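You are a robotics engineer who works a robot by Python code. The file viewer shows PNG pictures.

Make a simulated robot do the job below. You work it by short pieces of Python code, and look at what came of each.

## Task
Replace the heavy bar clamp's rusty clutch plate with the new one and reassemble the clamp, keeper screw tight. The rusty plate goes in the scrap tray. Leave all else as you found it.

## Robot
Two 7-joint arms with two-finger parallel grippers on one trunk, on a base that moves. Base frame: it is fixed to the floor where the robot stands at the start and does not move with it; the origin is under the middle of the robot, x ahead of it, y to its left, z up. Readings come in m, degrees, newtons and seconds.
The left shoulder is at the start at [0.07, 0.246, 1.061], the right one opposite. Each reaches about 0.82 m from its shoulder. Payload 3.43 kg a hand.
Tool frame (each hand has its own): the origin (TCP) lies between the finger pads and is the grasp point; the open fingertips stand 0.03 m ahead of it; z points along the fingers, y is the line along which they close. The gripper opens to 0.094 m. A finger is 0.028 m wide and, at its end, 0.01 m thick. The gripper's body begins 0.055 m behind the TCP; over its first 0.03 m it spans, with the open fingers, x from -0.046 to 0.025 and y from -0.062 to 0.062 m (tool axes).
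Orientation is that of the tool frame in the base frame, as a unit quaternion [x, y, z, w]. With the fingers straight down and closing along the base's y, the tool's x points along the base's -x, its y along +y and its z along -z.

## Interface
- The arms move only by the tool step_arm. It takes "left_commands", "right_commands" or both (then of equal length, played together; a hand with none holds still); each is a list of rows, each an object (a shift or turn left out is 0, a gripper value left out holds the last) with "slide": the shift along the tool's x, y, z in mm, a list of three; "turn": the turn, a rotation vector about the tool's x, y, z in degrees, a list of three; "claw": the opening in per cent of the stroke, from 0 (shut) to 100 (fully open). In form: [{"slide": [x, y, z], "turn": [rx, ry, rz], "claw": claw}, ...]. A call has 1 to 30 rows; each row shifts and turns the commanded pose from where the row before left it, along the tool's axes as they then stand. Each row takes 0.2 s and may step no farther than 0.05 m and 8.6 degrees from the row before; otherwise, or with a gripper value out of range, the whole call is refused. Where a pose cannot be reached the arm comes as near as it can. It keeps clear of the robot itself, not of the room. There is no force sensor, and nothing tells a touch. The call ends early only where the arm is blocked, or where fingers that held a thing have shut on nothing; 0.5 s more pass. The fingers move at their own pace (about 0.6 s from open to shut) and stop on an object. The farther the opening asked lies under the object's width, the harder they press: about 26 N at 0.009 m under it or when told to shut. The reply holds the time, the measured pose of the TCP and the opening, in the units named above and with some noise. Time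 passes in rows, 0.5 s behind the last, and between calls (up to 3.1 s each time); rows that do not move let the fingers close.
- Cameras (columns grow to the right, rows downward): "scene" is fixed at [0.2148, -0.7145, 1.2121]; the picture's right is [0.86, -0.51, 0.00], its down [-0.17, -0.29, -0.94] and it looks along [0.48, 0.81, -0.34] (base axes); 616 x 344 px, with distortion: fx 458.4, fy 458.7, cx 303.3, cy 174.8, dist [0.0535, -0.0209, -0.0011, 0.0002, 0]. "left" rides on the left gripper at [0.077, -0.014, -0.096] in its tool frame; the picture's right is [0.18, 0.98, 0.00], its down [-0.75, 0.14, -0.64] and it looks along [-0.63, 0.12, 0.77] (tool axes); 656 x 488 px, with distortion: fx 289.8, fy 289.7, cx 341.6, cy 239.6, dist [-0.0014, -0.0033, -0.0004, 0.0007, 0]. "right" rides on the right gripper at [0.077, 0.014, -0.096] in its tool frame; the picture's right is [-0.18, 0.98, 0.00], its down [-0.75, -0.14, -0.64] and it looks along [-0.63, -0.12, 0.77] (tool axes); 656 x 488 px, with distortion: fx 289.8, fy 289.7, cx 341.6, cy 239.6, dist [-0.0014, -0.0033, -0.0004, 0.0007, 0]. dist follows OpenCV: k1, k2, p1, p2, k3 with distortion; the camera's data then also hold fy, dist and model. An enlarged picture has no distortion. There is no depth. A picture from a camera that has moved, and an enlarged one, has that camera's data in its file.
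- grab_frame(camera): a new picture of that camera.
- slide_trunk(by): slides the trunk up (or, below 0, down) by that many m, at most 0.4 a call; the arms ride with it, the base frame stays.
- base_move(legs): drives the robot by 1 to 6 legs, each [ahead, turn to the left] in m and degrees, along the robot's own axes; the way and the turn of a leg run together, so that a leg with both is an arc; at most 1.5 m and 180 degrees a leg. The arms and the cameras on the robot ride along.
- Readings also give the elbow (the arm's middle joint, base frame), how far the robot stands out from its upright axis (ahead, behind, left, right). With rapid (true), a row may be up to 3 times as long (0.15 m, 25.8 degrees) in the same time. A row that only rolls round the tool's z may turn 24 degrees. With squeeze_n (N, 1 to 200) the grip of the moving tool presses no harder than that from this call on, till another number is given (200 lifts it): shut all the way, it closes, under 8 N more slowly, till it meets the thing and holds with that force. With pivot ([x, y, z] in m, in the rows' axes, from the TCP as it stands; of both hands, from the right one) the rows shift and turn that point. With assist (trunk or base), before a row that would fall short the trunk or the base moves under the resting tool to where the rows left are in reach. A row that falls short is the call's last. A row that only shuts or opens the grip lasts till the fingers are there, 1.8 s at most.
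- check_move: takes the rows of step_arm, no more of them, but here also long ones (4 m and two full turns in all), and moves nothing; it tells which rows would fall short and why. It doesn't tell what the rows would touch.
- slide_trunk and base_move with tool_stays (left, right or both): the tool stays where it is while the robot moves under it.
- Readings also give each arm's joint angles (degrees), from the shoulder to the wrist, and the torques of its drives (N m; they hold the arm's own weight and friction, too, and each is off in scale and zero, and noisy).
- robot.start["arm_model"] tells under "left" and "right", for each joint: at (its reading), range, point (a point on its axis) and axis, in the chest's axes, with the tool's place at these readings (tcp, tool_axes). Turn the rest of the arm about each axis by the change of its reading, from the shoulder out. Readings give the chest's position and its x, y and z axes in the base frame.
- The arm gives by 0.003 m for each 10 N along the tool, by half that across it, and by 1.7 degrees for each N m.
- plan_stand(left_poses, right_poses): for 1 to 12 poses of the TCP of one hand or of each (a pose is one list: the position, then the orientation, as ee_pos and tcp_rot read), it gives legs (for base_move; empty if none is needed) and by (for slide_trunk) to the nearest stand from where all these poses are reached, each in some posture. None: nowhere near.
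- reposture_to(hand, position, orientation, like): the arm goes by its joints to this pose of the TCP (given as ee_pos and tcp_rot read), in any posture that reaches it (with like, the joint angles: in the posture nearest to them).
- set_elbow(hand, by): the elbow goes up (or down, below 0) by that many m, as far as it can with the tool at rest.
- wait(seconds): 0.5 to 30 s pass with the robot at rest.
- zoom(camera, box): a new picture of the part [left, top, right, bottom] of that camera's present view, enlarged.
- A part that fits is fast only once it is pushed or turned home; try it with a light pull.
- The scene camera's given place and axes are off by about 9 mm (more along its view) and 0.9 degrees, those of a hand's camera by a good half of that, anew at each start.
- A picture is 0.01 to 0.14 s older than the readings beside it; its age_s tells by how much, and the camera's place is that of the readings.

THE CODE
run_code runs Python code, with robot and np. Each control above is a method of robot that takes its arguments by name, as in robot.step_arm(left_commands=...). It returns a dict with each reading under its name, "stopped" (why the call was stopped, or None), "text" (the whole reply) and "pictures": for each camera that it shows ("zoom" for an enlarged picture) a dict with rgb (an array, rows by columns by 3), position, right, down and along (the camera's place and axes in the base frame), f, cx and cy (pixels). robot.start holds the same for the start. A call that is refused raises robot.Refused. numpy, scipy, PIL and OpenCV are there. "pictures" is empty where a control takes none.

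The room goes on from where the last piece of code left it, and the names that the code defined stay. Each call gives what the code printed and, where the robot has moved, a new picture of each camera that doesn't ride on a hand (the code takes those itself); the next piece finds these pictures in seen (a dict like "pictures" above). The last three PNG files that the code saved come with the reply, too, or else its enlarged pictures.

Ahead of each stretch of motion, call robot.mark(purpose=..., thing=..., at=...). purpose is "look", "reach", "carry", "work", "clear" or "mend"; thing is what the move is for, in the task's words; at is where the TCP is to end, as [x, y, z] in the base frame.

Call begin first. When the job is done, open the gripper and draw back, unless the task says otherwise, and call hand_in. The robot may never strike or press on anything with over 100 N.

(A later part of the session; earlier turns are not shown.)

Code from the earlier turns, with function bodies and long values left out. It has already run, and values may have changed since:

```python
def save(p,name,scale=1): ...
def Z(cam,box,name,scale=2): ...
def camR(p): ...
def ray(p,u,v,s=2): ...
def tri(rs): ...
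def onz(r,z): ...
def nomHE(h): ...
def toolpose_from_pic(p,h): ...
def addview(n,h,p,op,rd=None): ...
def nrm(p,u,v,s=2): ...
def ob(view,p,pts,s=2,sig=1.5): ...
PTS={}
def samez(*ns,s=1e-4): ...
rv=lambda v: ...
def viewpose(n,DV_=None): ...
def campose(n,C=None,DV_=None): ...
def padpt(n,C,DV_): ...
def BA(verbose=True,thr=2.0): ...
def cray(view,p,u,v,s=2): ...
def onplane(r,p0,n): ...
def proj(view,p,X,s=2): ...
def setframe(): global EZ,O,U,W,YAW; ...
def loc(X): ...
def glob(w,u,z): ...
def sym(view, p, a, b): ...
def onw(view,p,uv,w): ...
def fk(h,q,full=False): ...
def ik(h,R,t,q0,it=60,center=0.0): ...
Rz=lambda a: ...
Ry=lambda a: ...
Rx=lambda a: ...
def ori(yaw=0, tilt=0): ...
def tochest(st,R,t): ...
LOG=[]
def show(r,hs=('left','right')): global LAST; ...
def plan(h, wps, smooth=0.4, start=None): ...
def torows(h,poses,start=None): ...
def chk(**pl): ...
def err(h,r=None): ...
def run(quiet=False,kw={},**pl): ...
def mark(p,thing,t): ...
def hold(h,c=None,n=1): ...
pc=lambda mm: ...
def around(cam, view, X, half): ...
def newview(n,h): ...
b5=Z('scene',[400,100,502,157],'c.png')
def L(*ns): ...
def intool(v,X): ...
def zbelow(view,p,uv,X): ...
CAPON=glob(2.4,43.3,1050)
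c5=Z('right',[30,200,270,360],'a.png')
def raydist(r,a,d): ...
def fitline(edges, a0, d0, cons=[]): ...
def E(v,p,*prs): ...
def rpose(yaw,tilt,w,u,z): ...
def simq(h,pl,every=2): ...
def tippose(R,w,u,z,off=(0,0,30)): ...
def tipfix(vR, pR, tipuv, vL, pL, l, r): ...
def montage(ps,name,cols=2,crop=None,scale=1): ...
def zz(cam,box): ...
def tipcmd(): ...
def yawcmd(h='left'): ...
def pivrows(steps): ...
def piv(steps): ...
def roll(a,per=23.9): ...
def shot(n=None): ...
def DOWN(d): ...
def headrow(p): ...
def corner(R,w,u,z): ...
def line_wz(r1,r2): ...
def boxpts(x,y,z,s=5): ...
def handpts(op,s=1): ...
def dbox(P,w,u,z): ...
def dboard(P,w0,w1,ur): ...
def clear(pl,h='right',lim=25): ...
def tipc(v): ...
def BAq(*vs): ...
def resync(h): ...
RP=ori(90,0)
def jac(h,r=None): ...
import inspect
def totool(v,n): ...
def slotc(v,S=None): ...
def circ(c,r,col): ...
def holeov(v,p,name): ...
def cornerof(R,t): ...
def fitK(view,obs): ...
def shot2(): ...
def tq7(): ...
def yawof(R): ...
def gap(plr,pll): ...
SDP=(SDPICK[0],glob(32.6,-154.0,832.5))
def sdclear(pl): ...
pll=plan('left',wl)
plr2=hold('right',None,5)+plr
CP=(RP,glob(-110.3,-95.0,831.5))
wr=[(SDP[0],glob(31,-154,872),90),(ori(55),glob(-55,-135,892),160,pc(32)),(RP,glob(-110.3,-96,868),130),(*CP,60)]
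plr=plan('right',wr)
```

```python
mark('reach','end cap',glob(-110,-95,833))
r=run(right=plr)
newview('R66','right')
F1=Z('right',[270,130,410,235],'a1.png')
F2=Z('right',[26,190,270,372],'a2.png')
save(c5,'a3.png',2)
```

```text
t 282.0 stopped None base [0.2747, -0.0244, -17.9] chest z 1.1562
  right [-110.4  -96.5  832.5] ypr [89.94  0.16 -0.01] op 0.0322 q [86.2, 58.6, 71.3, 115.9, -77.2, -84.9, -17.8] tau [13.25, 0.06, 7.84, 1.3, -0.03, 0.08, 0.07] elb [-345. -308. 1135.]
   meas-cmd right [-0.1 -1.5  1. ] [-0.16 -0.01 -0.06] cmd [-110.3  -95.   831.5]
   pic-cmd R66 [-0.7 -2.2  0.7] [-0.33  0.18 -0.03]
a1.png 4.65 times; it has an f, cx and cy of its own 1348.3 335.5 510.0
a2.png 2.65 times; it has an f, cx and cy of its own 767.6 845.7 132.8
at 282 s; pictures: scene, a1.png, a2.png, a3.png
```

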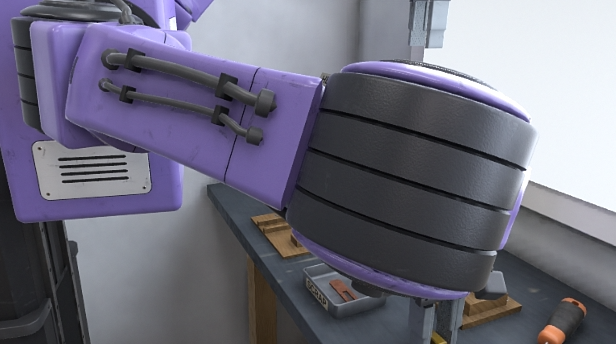

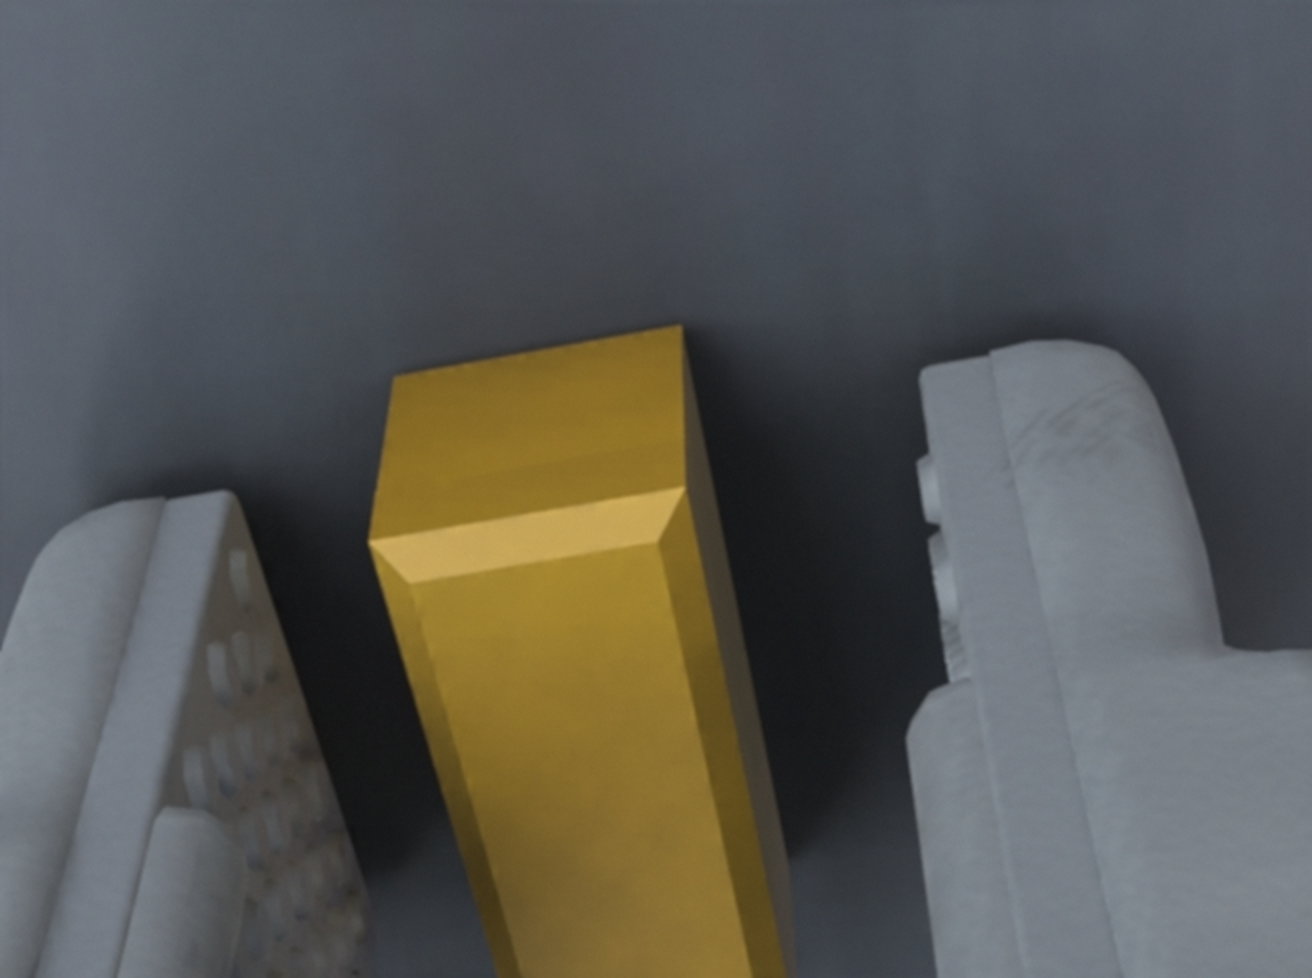

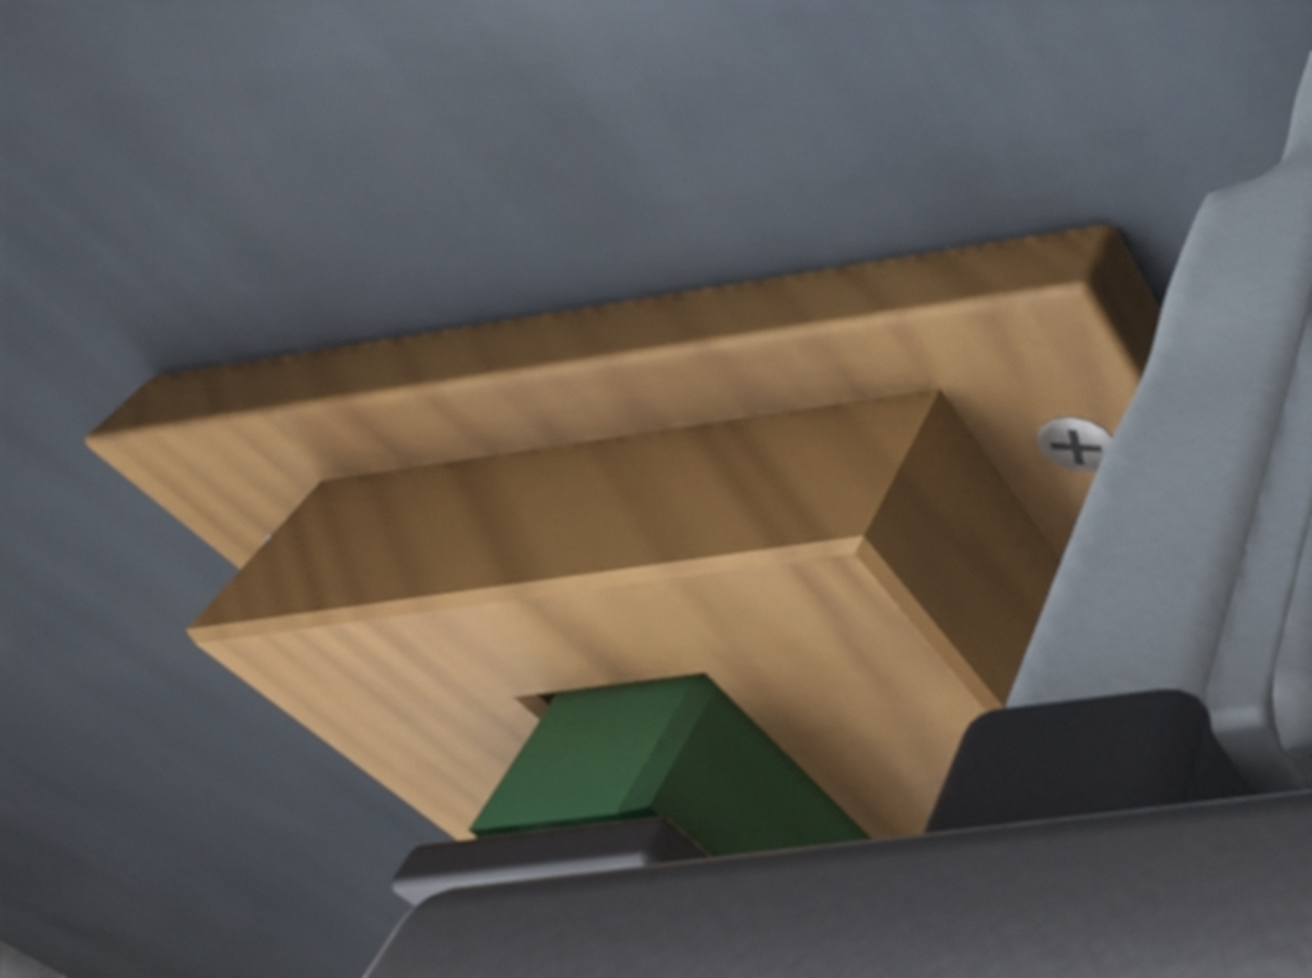

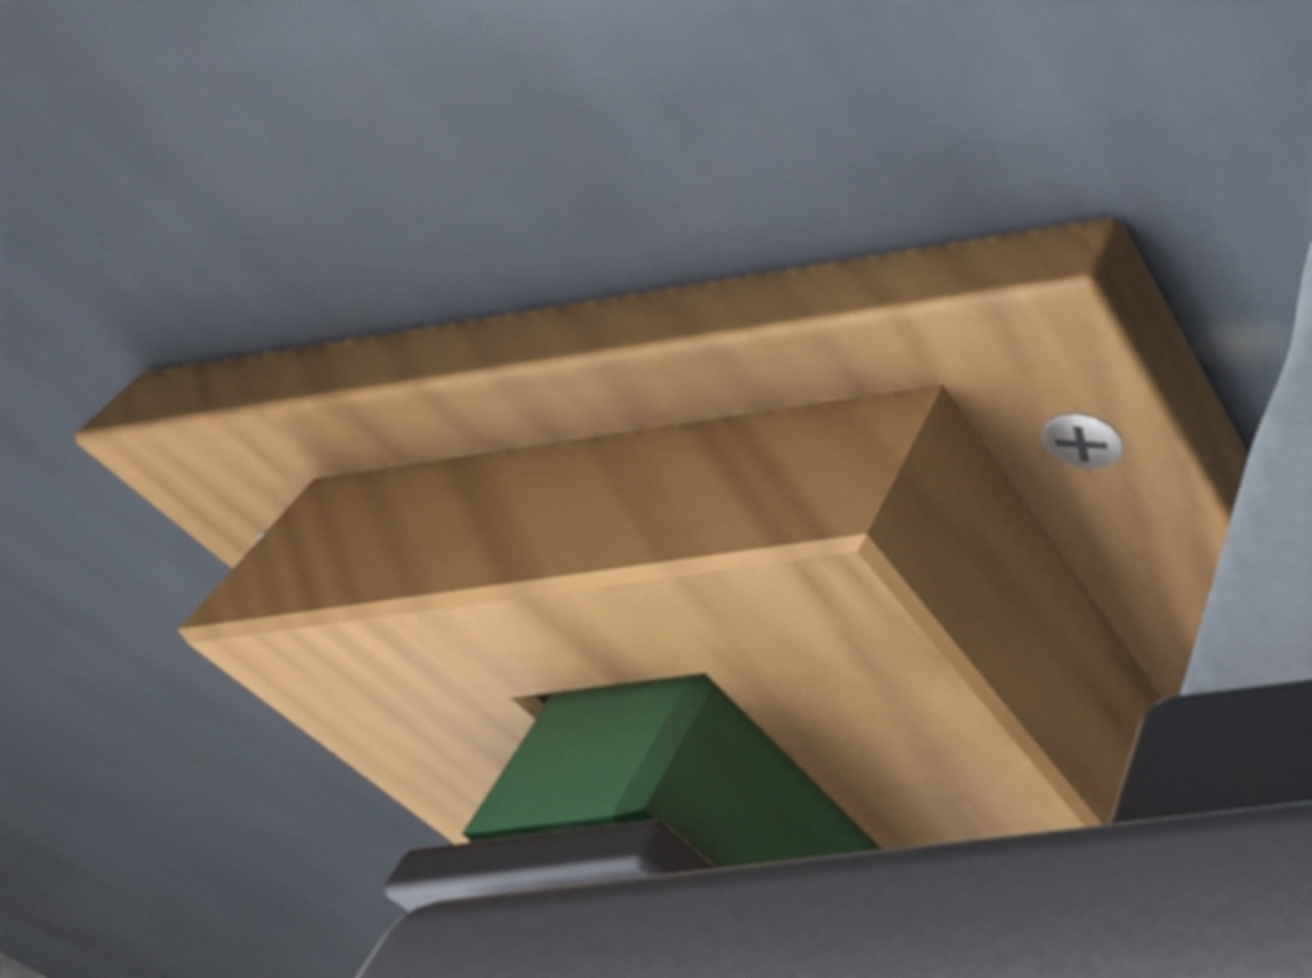

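```python
r=run(right=hold('right',0,1),kw=dict(squeeze_n=200))
F3=Z('right',[270,130,410,235],'a3.png')
op=LOG[-1]['right_opening']; assert 0.012<op<0.0145
wr=[(RP,glob(-110,-94,865),80),(RP,glob(-105,-30,1000),220),(RP,glob(-55,35,1082),200),(RP,glob(-6,43,1076),100),(RP,glob(2.5,43.3,1064),40)]
plr=plan('right',wr); print(len(plr)); clear(plr); chk(right=plr)
```

```text
t 282.5 stopped None base [0.2747, -0.0244, -17.9] chest z 1.1562
  right [-110.3  -96.5  832.2] ypr [90.1   0.16 -0.01] op 0.0133 q [86.2, 58.5, 71.3, 115.8, -77.2, -84.8, -17.8] tau [13.59, 0.71, 8.08, 1.49, 0.08, 0.04, 0.0] elb [-345. -308. 1135.]
   meas-cmd right [-0.  -1.5  0.7] [-0.16 -0.01  0.1 ] cmd [-110.3  -95.   831.5]
a3.png 4.65 times; it has an f, cx and cy of its own 1348.3 335.5 510.0
15
clearance {('cap', 'tips'): (0.0, 0), ('table', 'tips'): (5.2, 0), ('cap', 'fing'): (11.5, 0), ('bar', 'tips'): (4.6, 14)}
15 rows: every row is in reach
at 283 s; pictures: scene, a3.png
```

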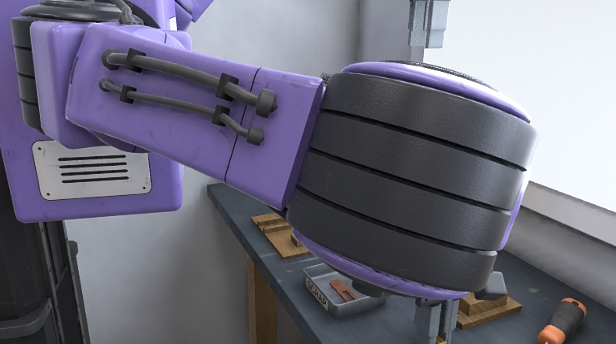

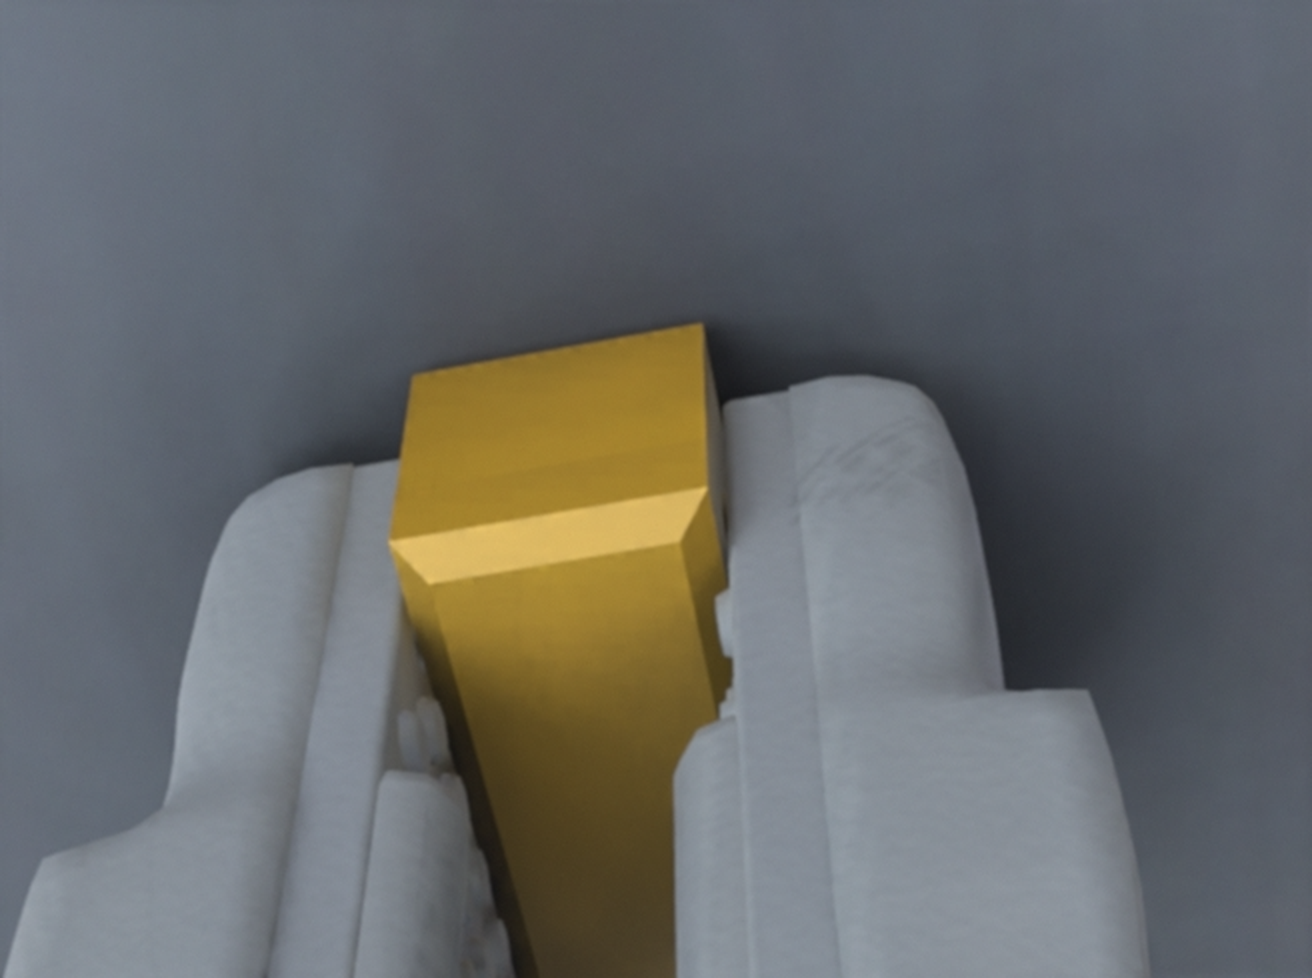

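```python
mark('carry','end cap',CAPON)
r=run(right=plr)
newview('R67','right'); newview('L11','left')
G1=Z('right',[270,130,410,235],'a1.png')
G2=Z('scene',[415,122,475,156],'a2.png')
bx=around('left','L11',glob(2.4,43,1033),30); print(bx)
G3=Z('left',bx,'a3.png')
```

```text
t 285.9 stopped None base [0.2747, -0.0244, -17.9] chest z 1.1572
  right [   2.7   42.5 1064.3] ypr [90.1   0.17  0.15] op 0.0133 q [109.1, 25.9, 81.8, 89.4, -37.1, -110.6, -3.8] tau [17.64, 0.26, 8.57, -2.48, -0.03, 0.11, -0.05] elb [-230. -192. 1242.]
   meas-cmd right [ 0.2 -0.8  0.3] [-0.17  0.15  0.1 ] cmd [   2.5   43.3 1064. ]
   pic-cmd R67 [-0.7 -0.   1.7] [-0.26  0.17  0.11]
   pic-cmd L11 [-0.7  0.5 -1.2] [-0.12 -0.02 -0.01]
a1.png 4.65 times; it has an f, cx and cy of its own 1348.3 335.5 510.0
a2.png 10.20 times; it has an f, cx and cy of its own 4674.3 -1128.5 535.6
[56, 0, 116, 45]
a3.png 10.43 times; it has an f, cx and cy of its own 3021.8 3022.1 2529.4
at 286 s; pictures: scene, a1.png, a2.png, a3.png
```

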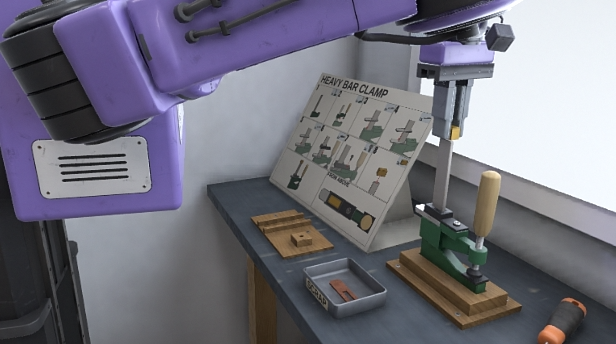

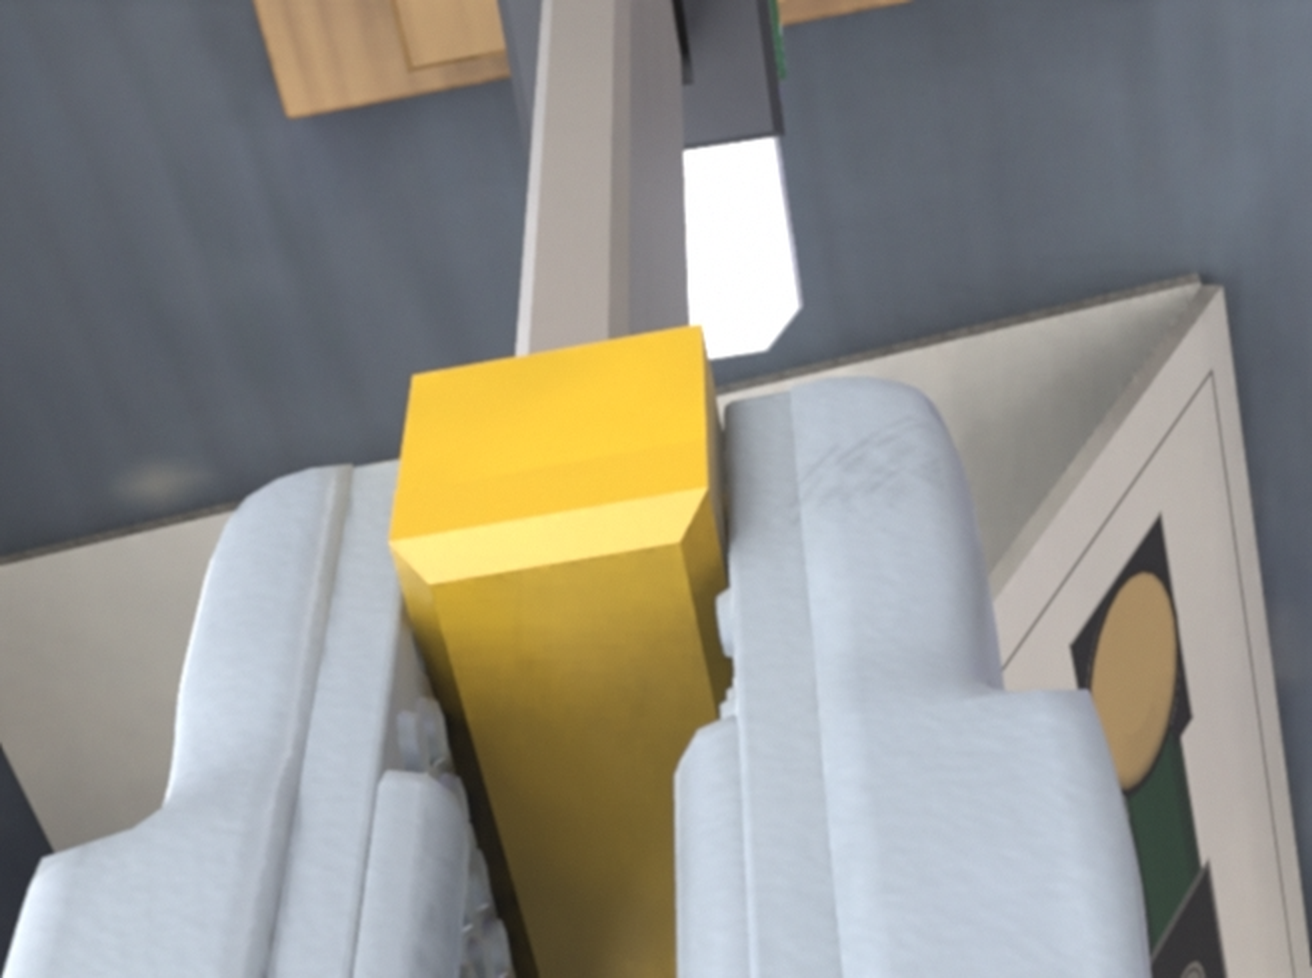

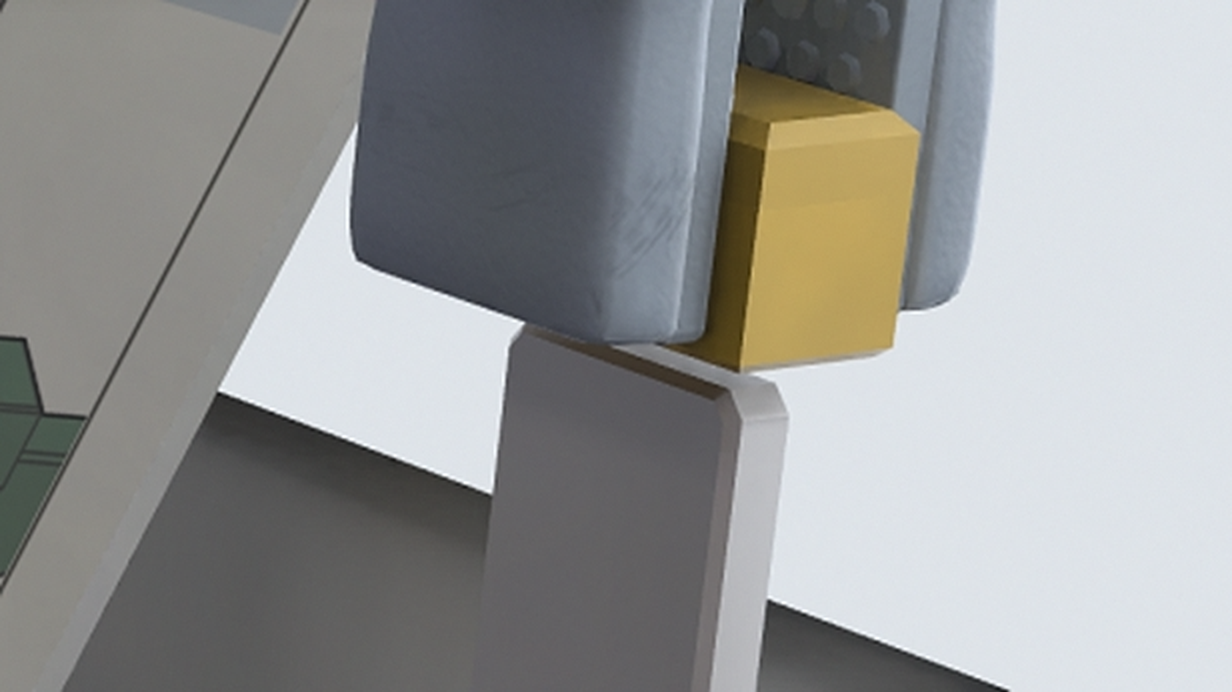

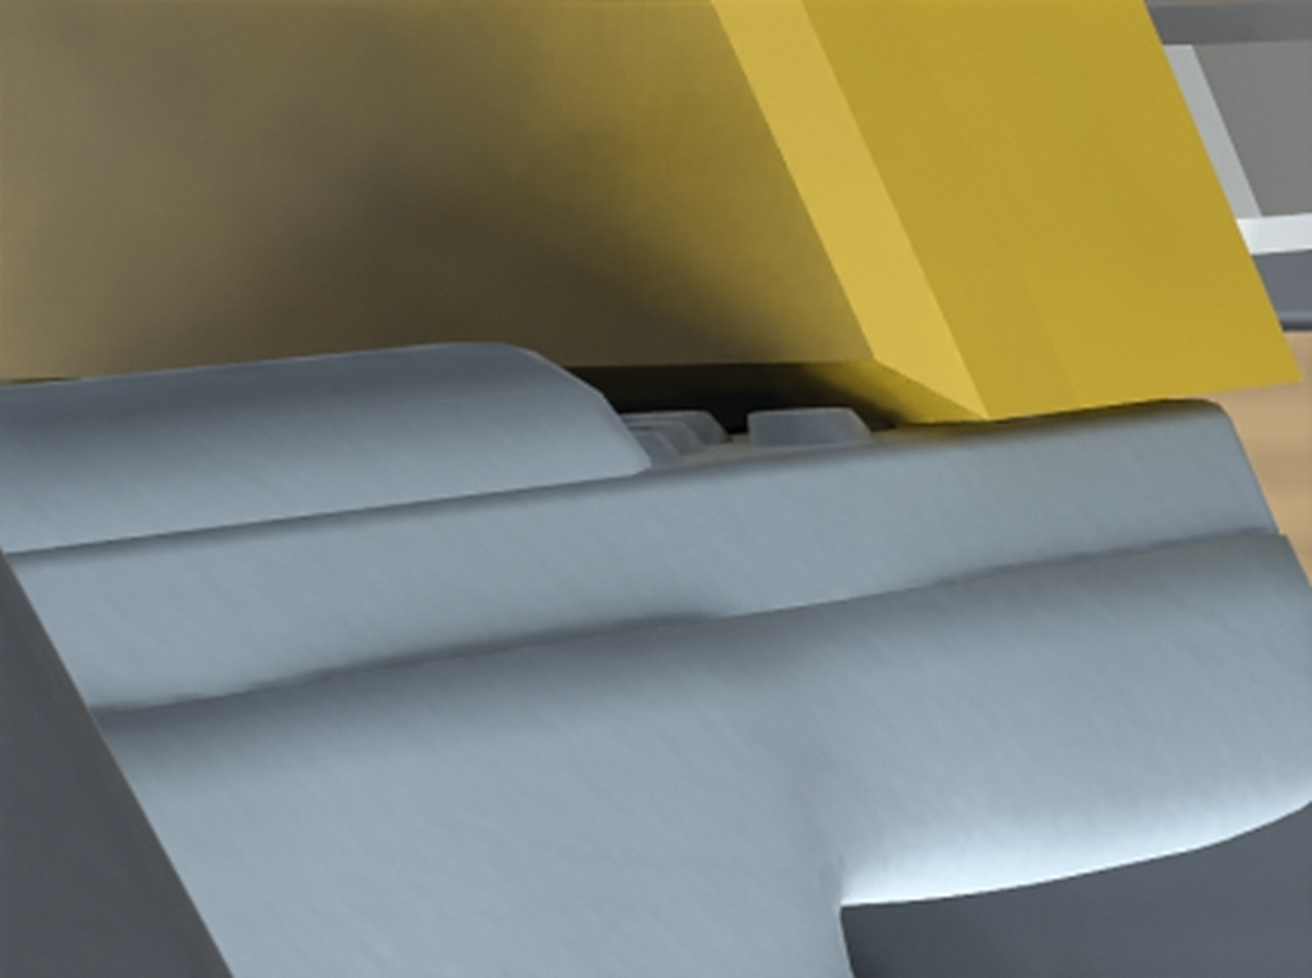

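```python
G4=Z('right',[200,0,520,238],'a1.png')
for n in ['btFR','btBR','btFL','bsFR','bsBR','capFRb','capFRt','capBRt','capFLb','capFLt','capBLt']:
    print(n, loc(PTS[n]).round(1), proj('S',G2,PTS[n]).round(0), proj('R67',G1,PTS[n]).round(0))
for n in ['ssL','ssBL','bdR','hs1','hbBR','bkBRt','bkFRt','hole']:
    print(n, proj('R67',G4,PTS[n]).round(0))
save(b5,'a2.png',2)
```

```text
a1.png 2.04 times; it has an f, cx and cy of its own 591.8 290.6 491.6
btFR [   0.4   31.9 1030.2] [[724. 385.]] [[620. 429.]]
btBR [   4.5   32.  1030.1] [[769. 381.]] [[539. 443.]]
btFL [   0.5   53.5 1030.1] [[524. 316.]] [[695. 777.]]
bsFR [   0.3   30.2 1028.3] [[738. 417.]] [[614. 380.]]
bsBR [   4.5   30.2 1028.3] [[783. 412.]] [[532. 394.]]
capFRb [  -4.3   26.3 1018.6] [[709. 568.]] [[688. 211.]]
capFRt [  -4.4   26.4 1034.5] [[733. 353.]] [[695. 349.]]
capBRt [   9.7   26.2 1034.4] [[887. 336.]] [[406. 397.]]
capFLb [  -3.6   59.9 1018.2] [[406. 455.]] [[777. 740.]]
capFLt [  -4.2   59.4 1034.2] [[426. 250.]] [[799. 892.]]
capBLt [   9.8   59.4 1034.4] [[575. 229.]] [[551. 933.]]
ssL [[745. 453.]]
ssBL [[427. 514.]]
bdR [[818. 699.]]
hs1 [[1008.  917.]]
hbBR [[956. 758.]]
bkBRt [[1073.  813.]]
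bkFRt [[1167.  798.]]
hole [[1115.  845.]]
at 286 s; pictures: a1.png, a2.png
```

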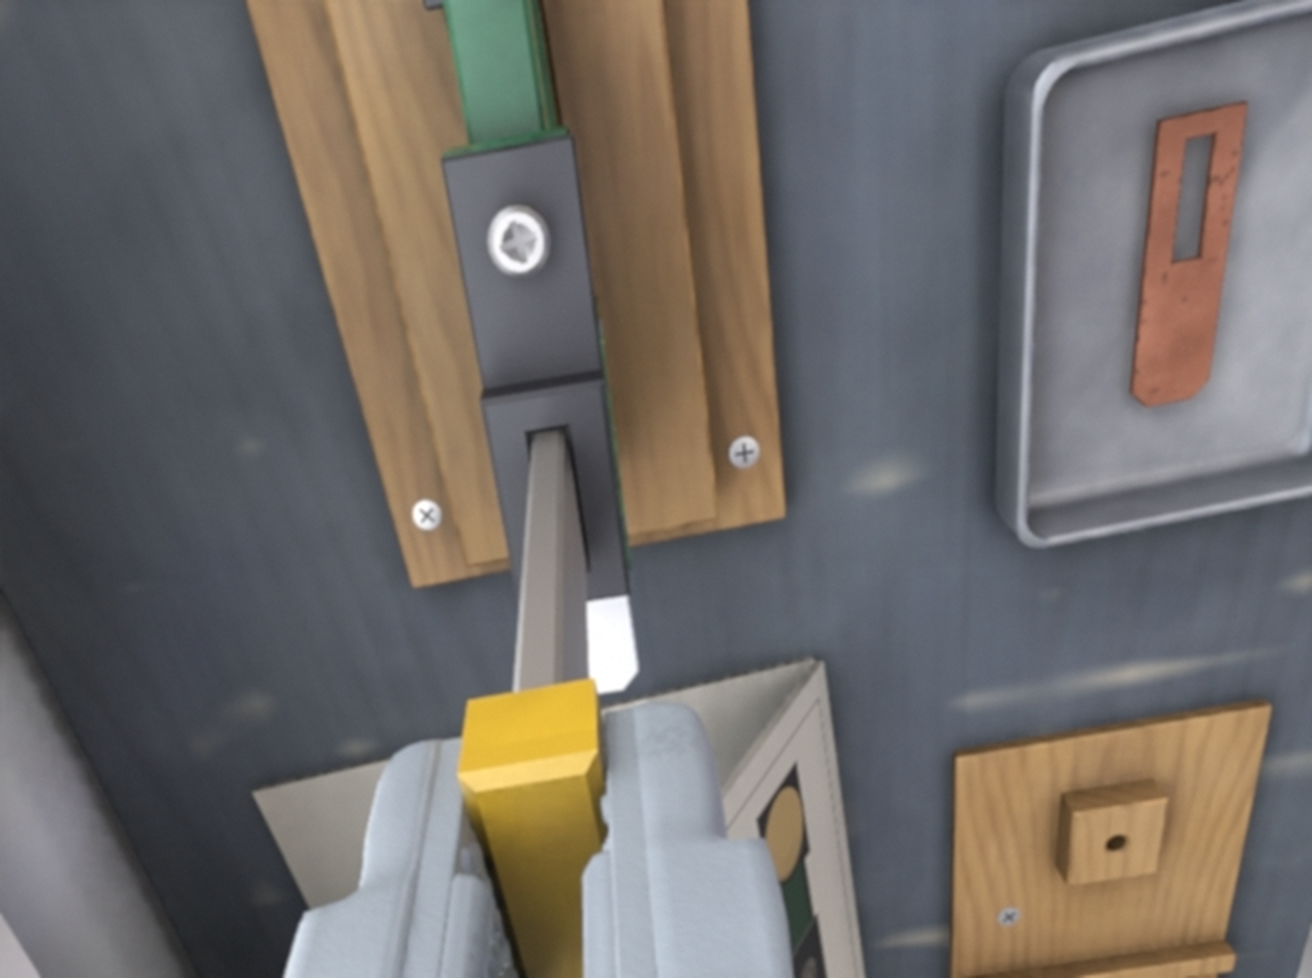

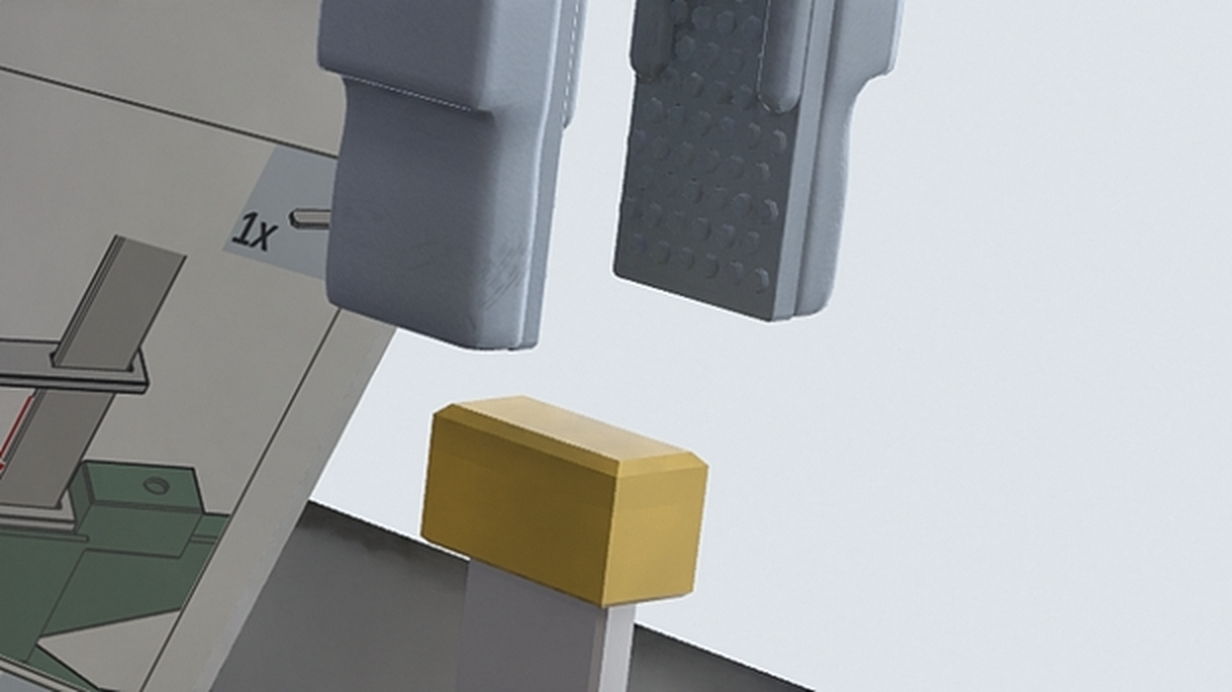

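```python
ob('R67',G4,{'ssL':(744,452),'ssBL':(427,515),'hs1':(1008,916),'hbBR':(956,756,2.5),'hole':(1115,844,2.5)})
ob('R67',G1,{'cFRb_67':(701,325,3),'cBRb_67':(413,376,3),'cFRt_67':(707,488,3),'cBRt_67':(390,543,3),'cFRu_67':(682,542,3),'cBRu_67':(430,584,3)})
ob('S',G2,{'cFRb_67':(741,371,2.5),'cBRb_67':(893,348,2.5),'cFRt_67':(766,150,2.5),'cBRt_67':(920,132,2.5),'cFRu_67':(771,123,2.5),'cBRu_67':(893,110,2.5)})
BAq('R67'); L('cFRb_67','cBRb_67','cFRt_67','cBRt_67'); print(loc(viewpose('R67')[1]))
for uv in [(528,352),(609,341),(551,2),(614,2)]:
    o,d=cray('R67',G1,*uv); s=(glob(0,29.9,0)-o)@U/(d@U); print(loc(o+s*d).round(2))
for uv in [(743,420),(789,415)]: print(loc(onz(cray('S',G2,*uv),1.0283)).round(2))
```

```text
rms 0.4205648692576511 cost 131.97609862569766
  big R1 bd4R [-2.1 -1.6]
pad [-0.23  0.85 -0.15] [] +- [0.06 0.04 0.31] []
R67 [ 0.23 -0.34  0.02] [ 0.07  0.05 -0.03]
cFRb_67 [  -4.6   25.3 1033.5]
cBRb_67 [   9.4   25.3 1033.7]
cFRt_67 [  -4.6   25.3 1049.6]
cBRt_67 [   9.4   25.3 1049.6]
[   2.5   42.6 1065. ]
[   5.1   29.9 1023.5]
[   0.8   29.9 1023.9]
[  5.1  29.9 971.8]
[  0.8  29.9 974.2]
[   0.2   29.5 1028.3]
[   4.2   29.3 1028.3]
at 286 s; pictures: none, as the robot has not moved
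```

```python
mark('work','end cap',glob(2.9,43.4,1050))
r=run(right=plan('right',[(RP,glob(2.9,44.1,1062.3),6),(RP,glob(2.9,44.1,1048.0),14)]))
newview('R68','right')
H1=Z('right',[270,130,410,235],'a1.png')
H2=Z('scene',[415,122,475,156],'a2.png')
```

```text
t 287.8 stopped None base [0.2747, -0.0244, -17.9] chest z 1.1572
  right [   2.5   44.3 1051.1] ypr [89.94  0.16 -0.01] op 0.0133 q [107.8, 25.8, 81.2, 89.7, -39.1, -108.7, -4.4] tau [16.95, 1.02, 7.87, -1.57, -0.15, 0.12, -0.03] elb [-231. -198. 1236.]
   meas-cmd right [-0.4  0.2  3.1] [-0.16 -0.01 -0.06] cmd [   2.9   44.1 1048. ]
   pic-cmd R68 [0.6 0.3 4. ] [-0.16  0.13  0.07]
a1.png 4.65 times; it has an f, cx and cy of its own 1348.3 335.5 510.0
a2.png 10.20 times; it has an f, cx and cy of its own 4674.3 -1128.5 535.6
at 288 s; pictures: scene, a1.png, a2.png
```

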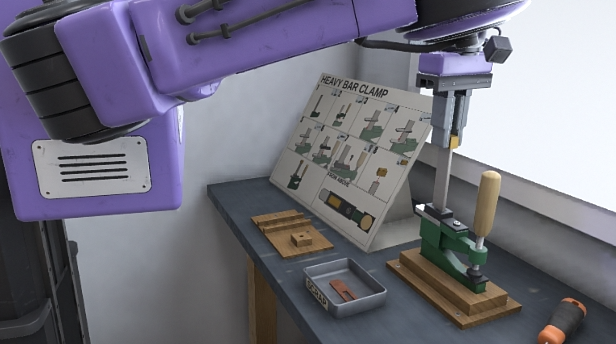

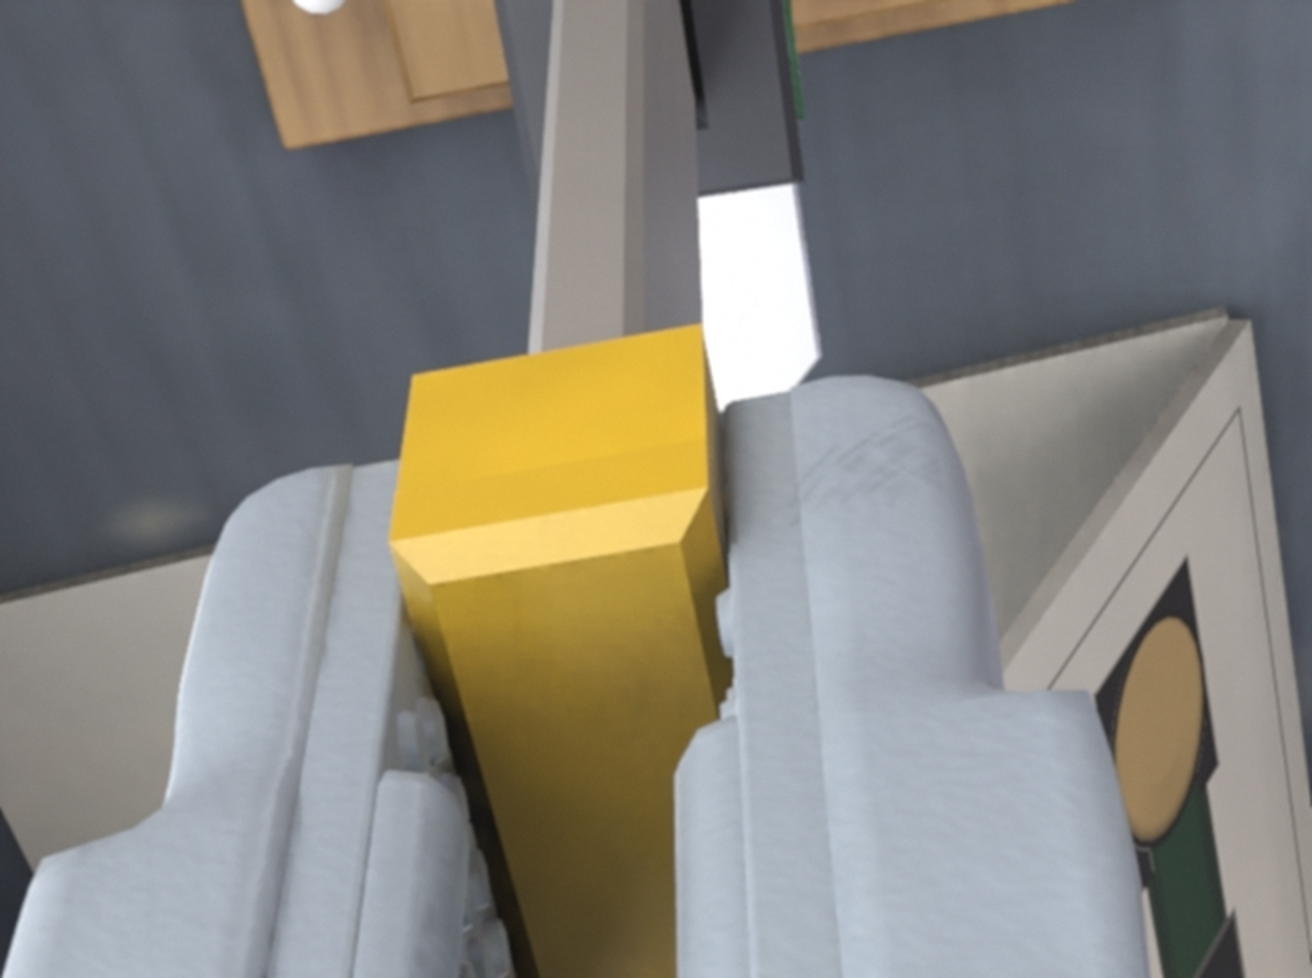

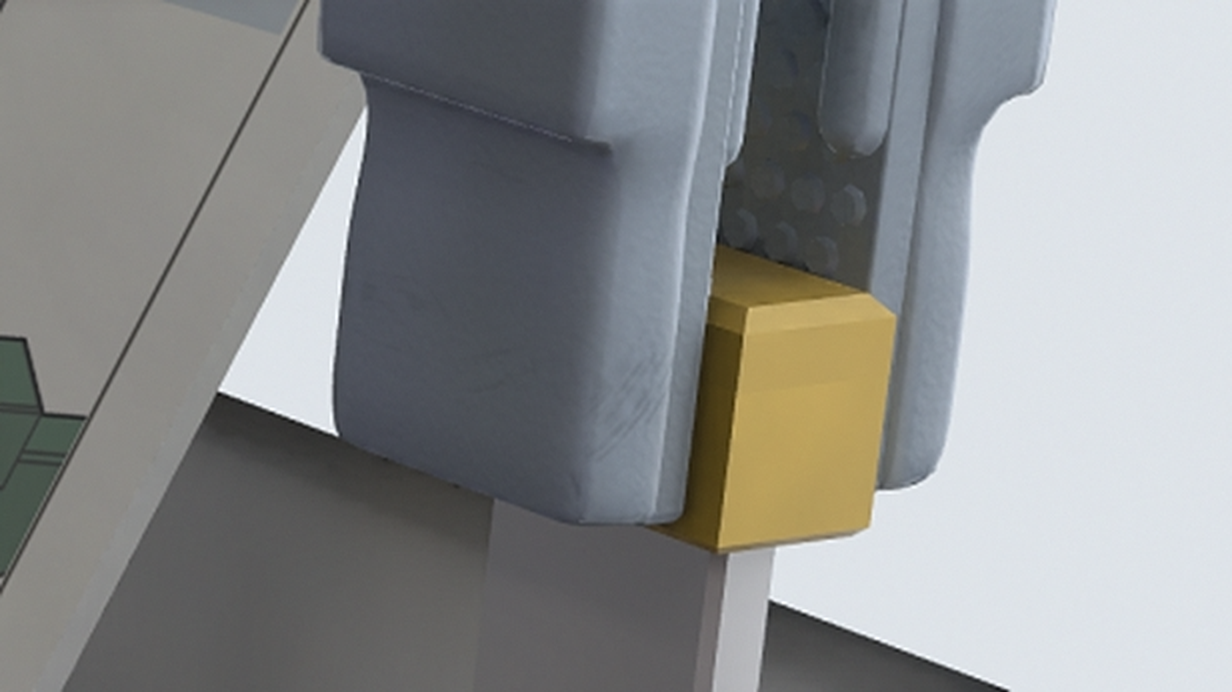

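```python
r=run(right=plan('right',[(RP,glob(2.9,44.1,1043.0),10)]))
H3=Z('right',[270,130,410,235],'a1.png')
H4=Z('scene',[415,122,475,156],'a2.png')
```

```text
t 289.0 stopped None base [0.2747, -0.0244, -17.9] chest z 1.1578
  right [   3.5   43.5 1049.6] ypr [89.94  0.16 -0.01] op 0.0133 q [107.7, 25.8, 81.1, 89.7, -39.4, -108.4, -4.7] tau [12.97, -0.54, 5.0, -1.23, -0.06, 0.07, 0.04] elb [-229. -197. 1236.]
   meas-cmd right [ 0.6 -0.6  6.6] [-0.16 -0.01 -0.06] cmd [   2.9   44.1 1043. ]
a1.png 4.65 times; it has an f, cx and cy of its own 1348.3 335.5 510.0
a2.png 10.20 times; it has an f, cx and cy of its own 4674.3 -1128.5 535.6
at 289 s; pictures: scene, a1.png, a2.png
```

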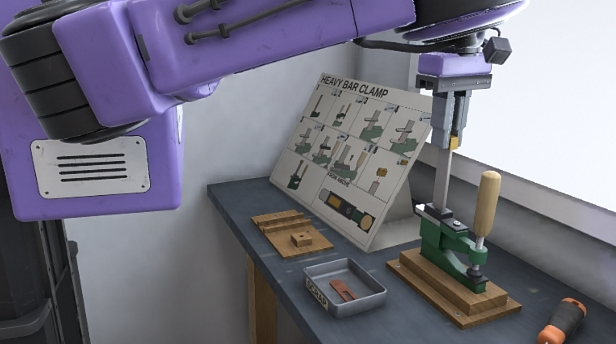

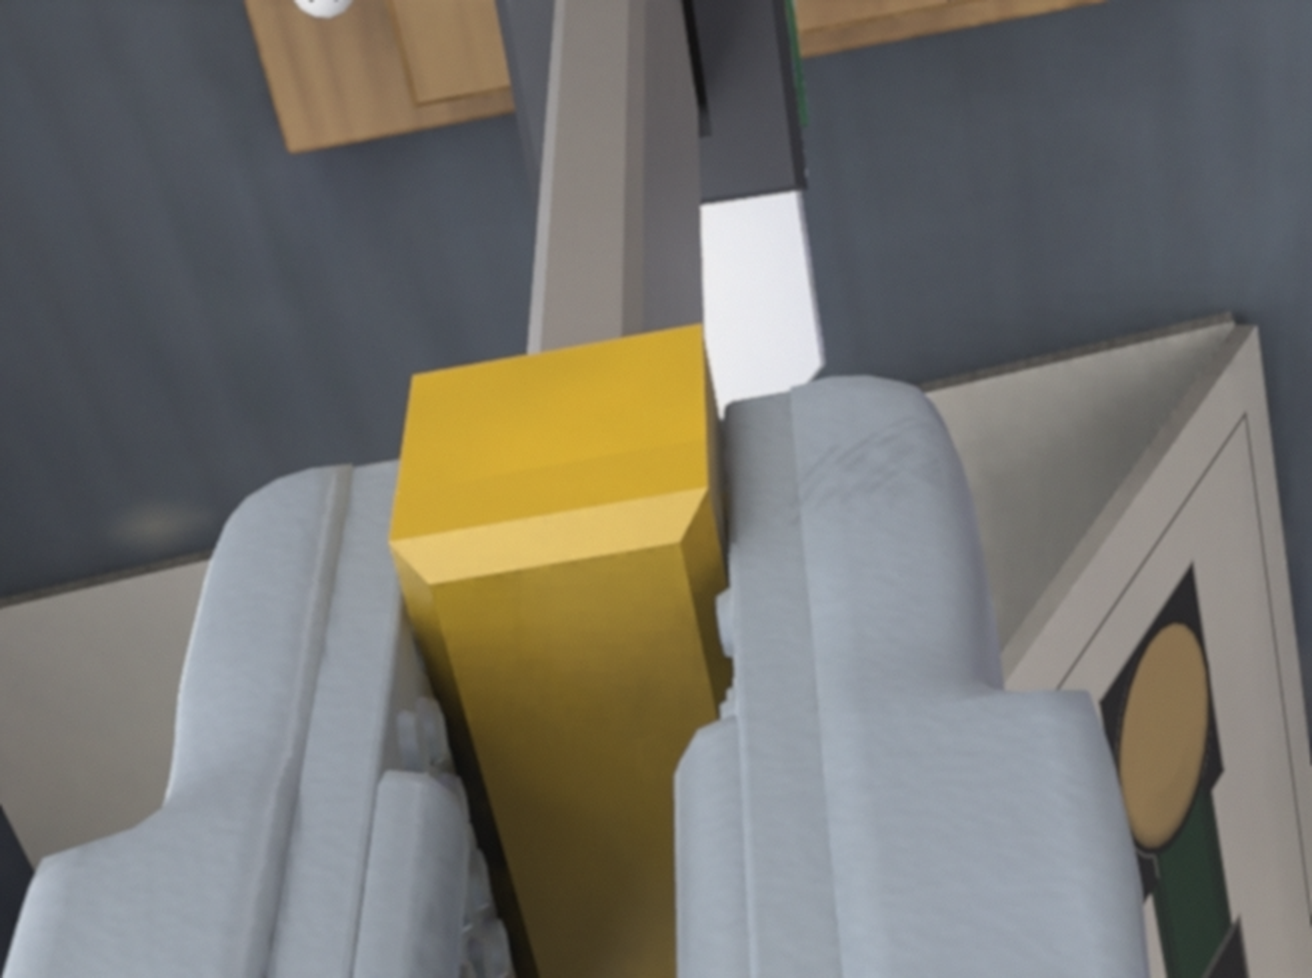

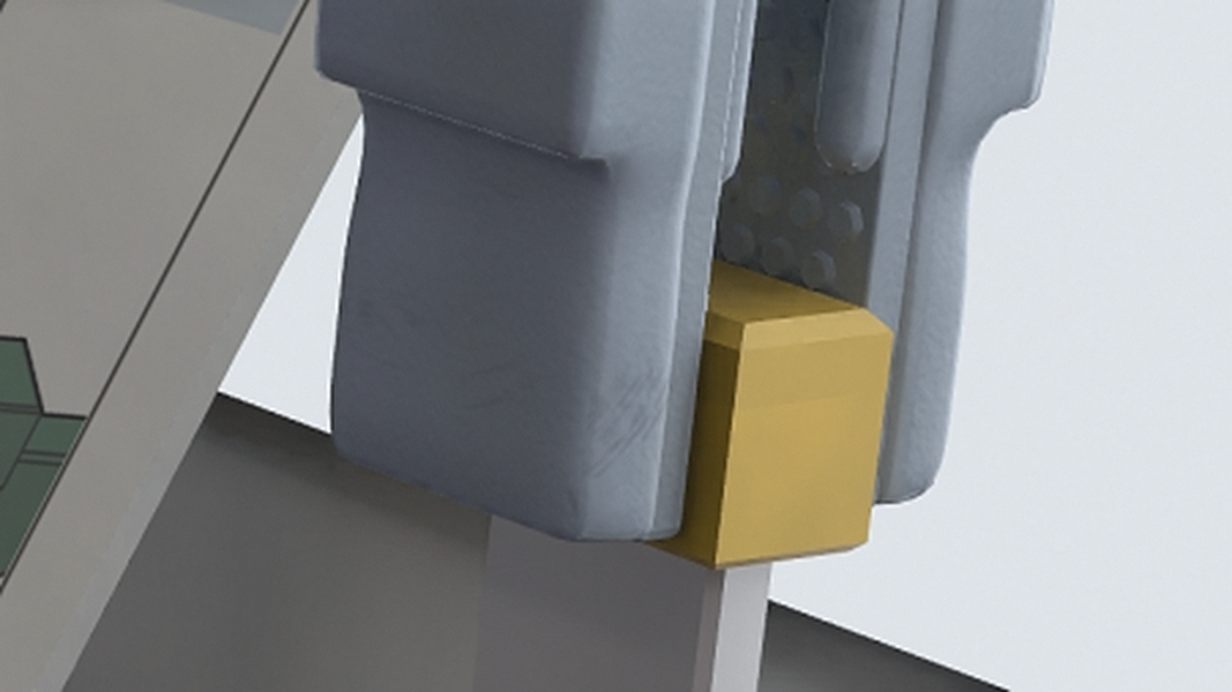

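```python
r=run(right=plan('right',[(RP,glob(2.8,44.1,1040.0),10)]))
H5=Z('scene',[415,122,475,156],'a2.png')
import cv2
def shift(pa,pb,box=(345,140,460,300)):
    x0,y0,x1,y1=box
    A=cv2.cvtColor(pa['rgb'],cv2.COLOR_RGB2GRAY).astype(np.float32)[y0:y1,x0:x1]; B=cv2.cvtColor(pb['rgb'],cv2.COLOR_RGB2GRAY).astype(np.float32)[y0:y1,x0:x1]
    M=np.eye(2,3,dtype=np.float32); cv2.findTransformECC(A,B,M,cv2.MOTION_TRANSLATION,(3,100,1e-5)); return (M[:,2]/6.8).round(2)
print('cap shift mm (right,down)',shift(H4,H5))
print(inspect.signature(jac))
```

```text
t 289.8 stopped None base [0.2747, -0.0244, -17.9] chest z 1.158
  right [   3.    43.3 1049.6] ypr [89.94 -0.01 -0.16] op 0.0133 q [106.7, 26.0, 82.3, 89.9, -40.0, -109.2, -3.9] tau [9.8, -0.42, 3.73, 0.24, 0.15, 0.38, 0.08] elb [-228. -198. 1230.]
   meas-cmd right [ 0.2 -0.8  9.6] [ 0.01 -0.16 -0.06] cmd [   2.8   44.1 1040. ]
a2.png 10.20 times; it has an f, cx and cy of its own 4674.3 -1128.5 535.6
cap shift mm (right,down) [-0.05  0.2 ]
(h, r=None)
at 290 s; pictures: scene, a2.png
```

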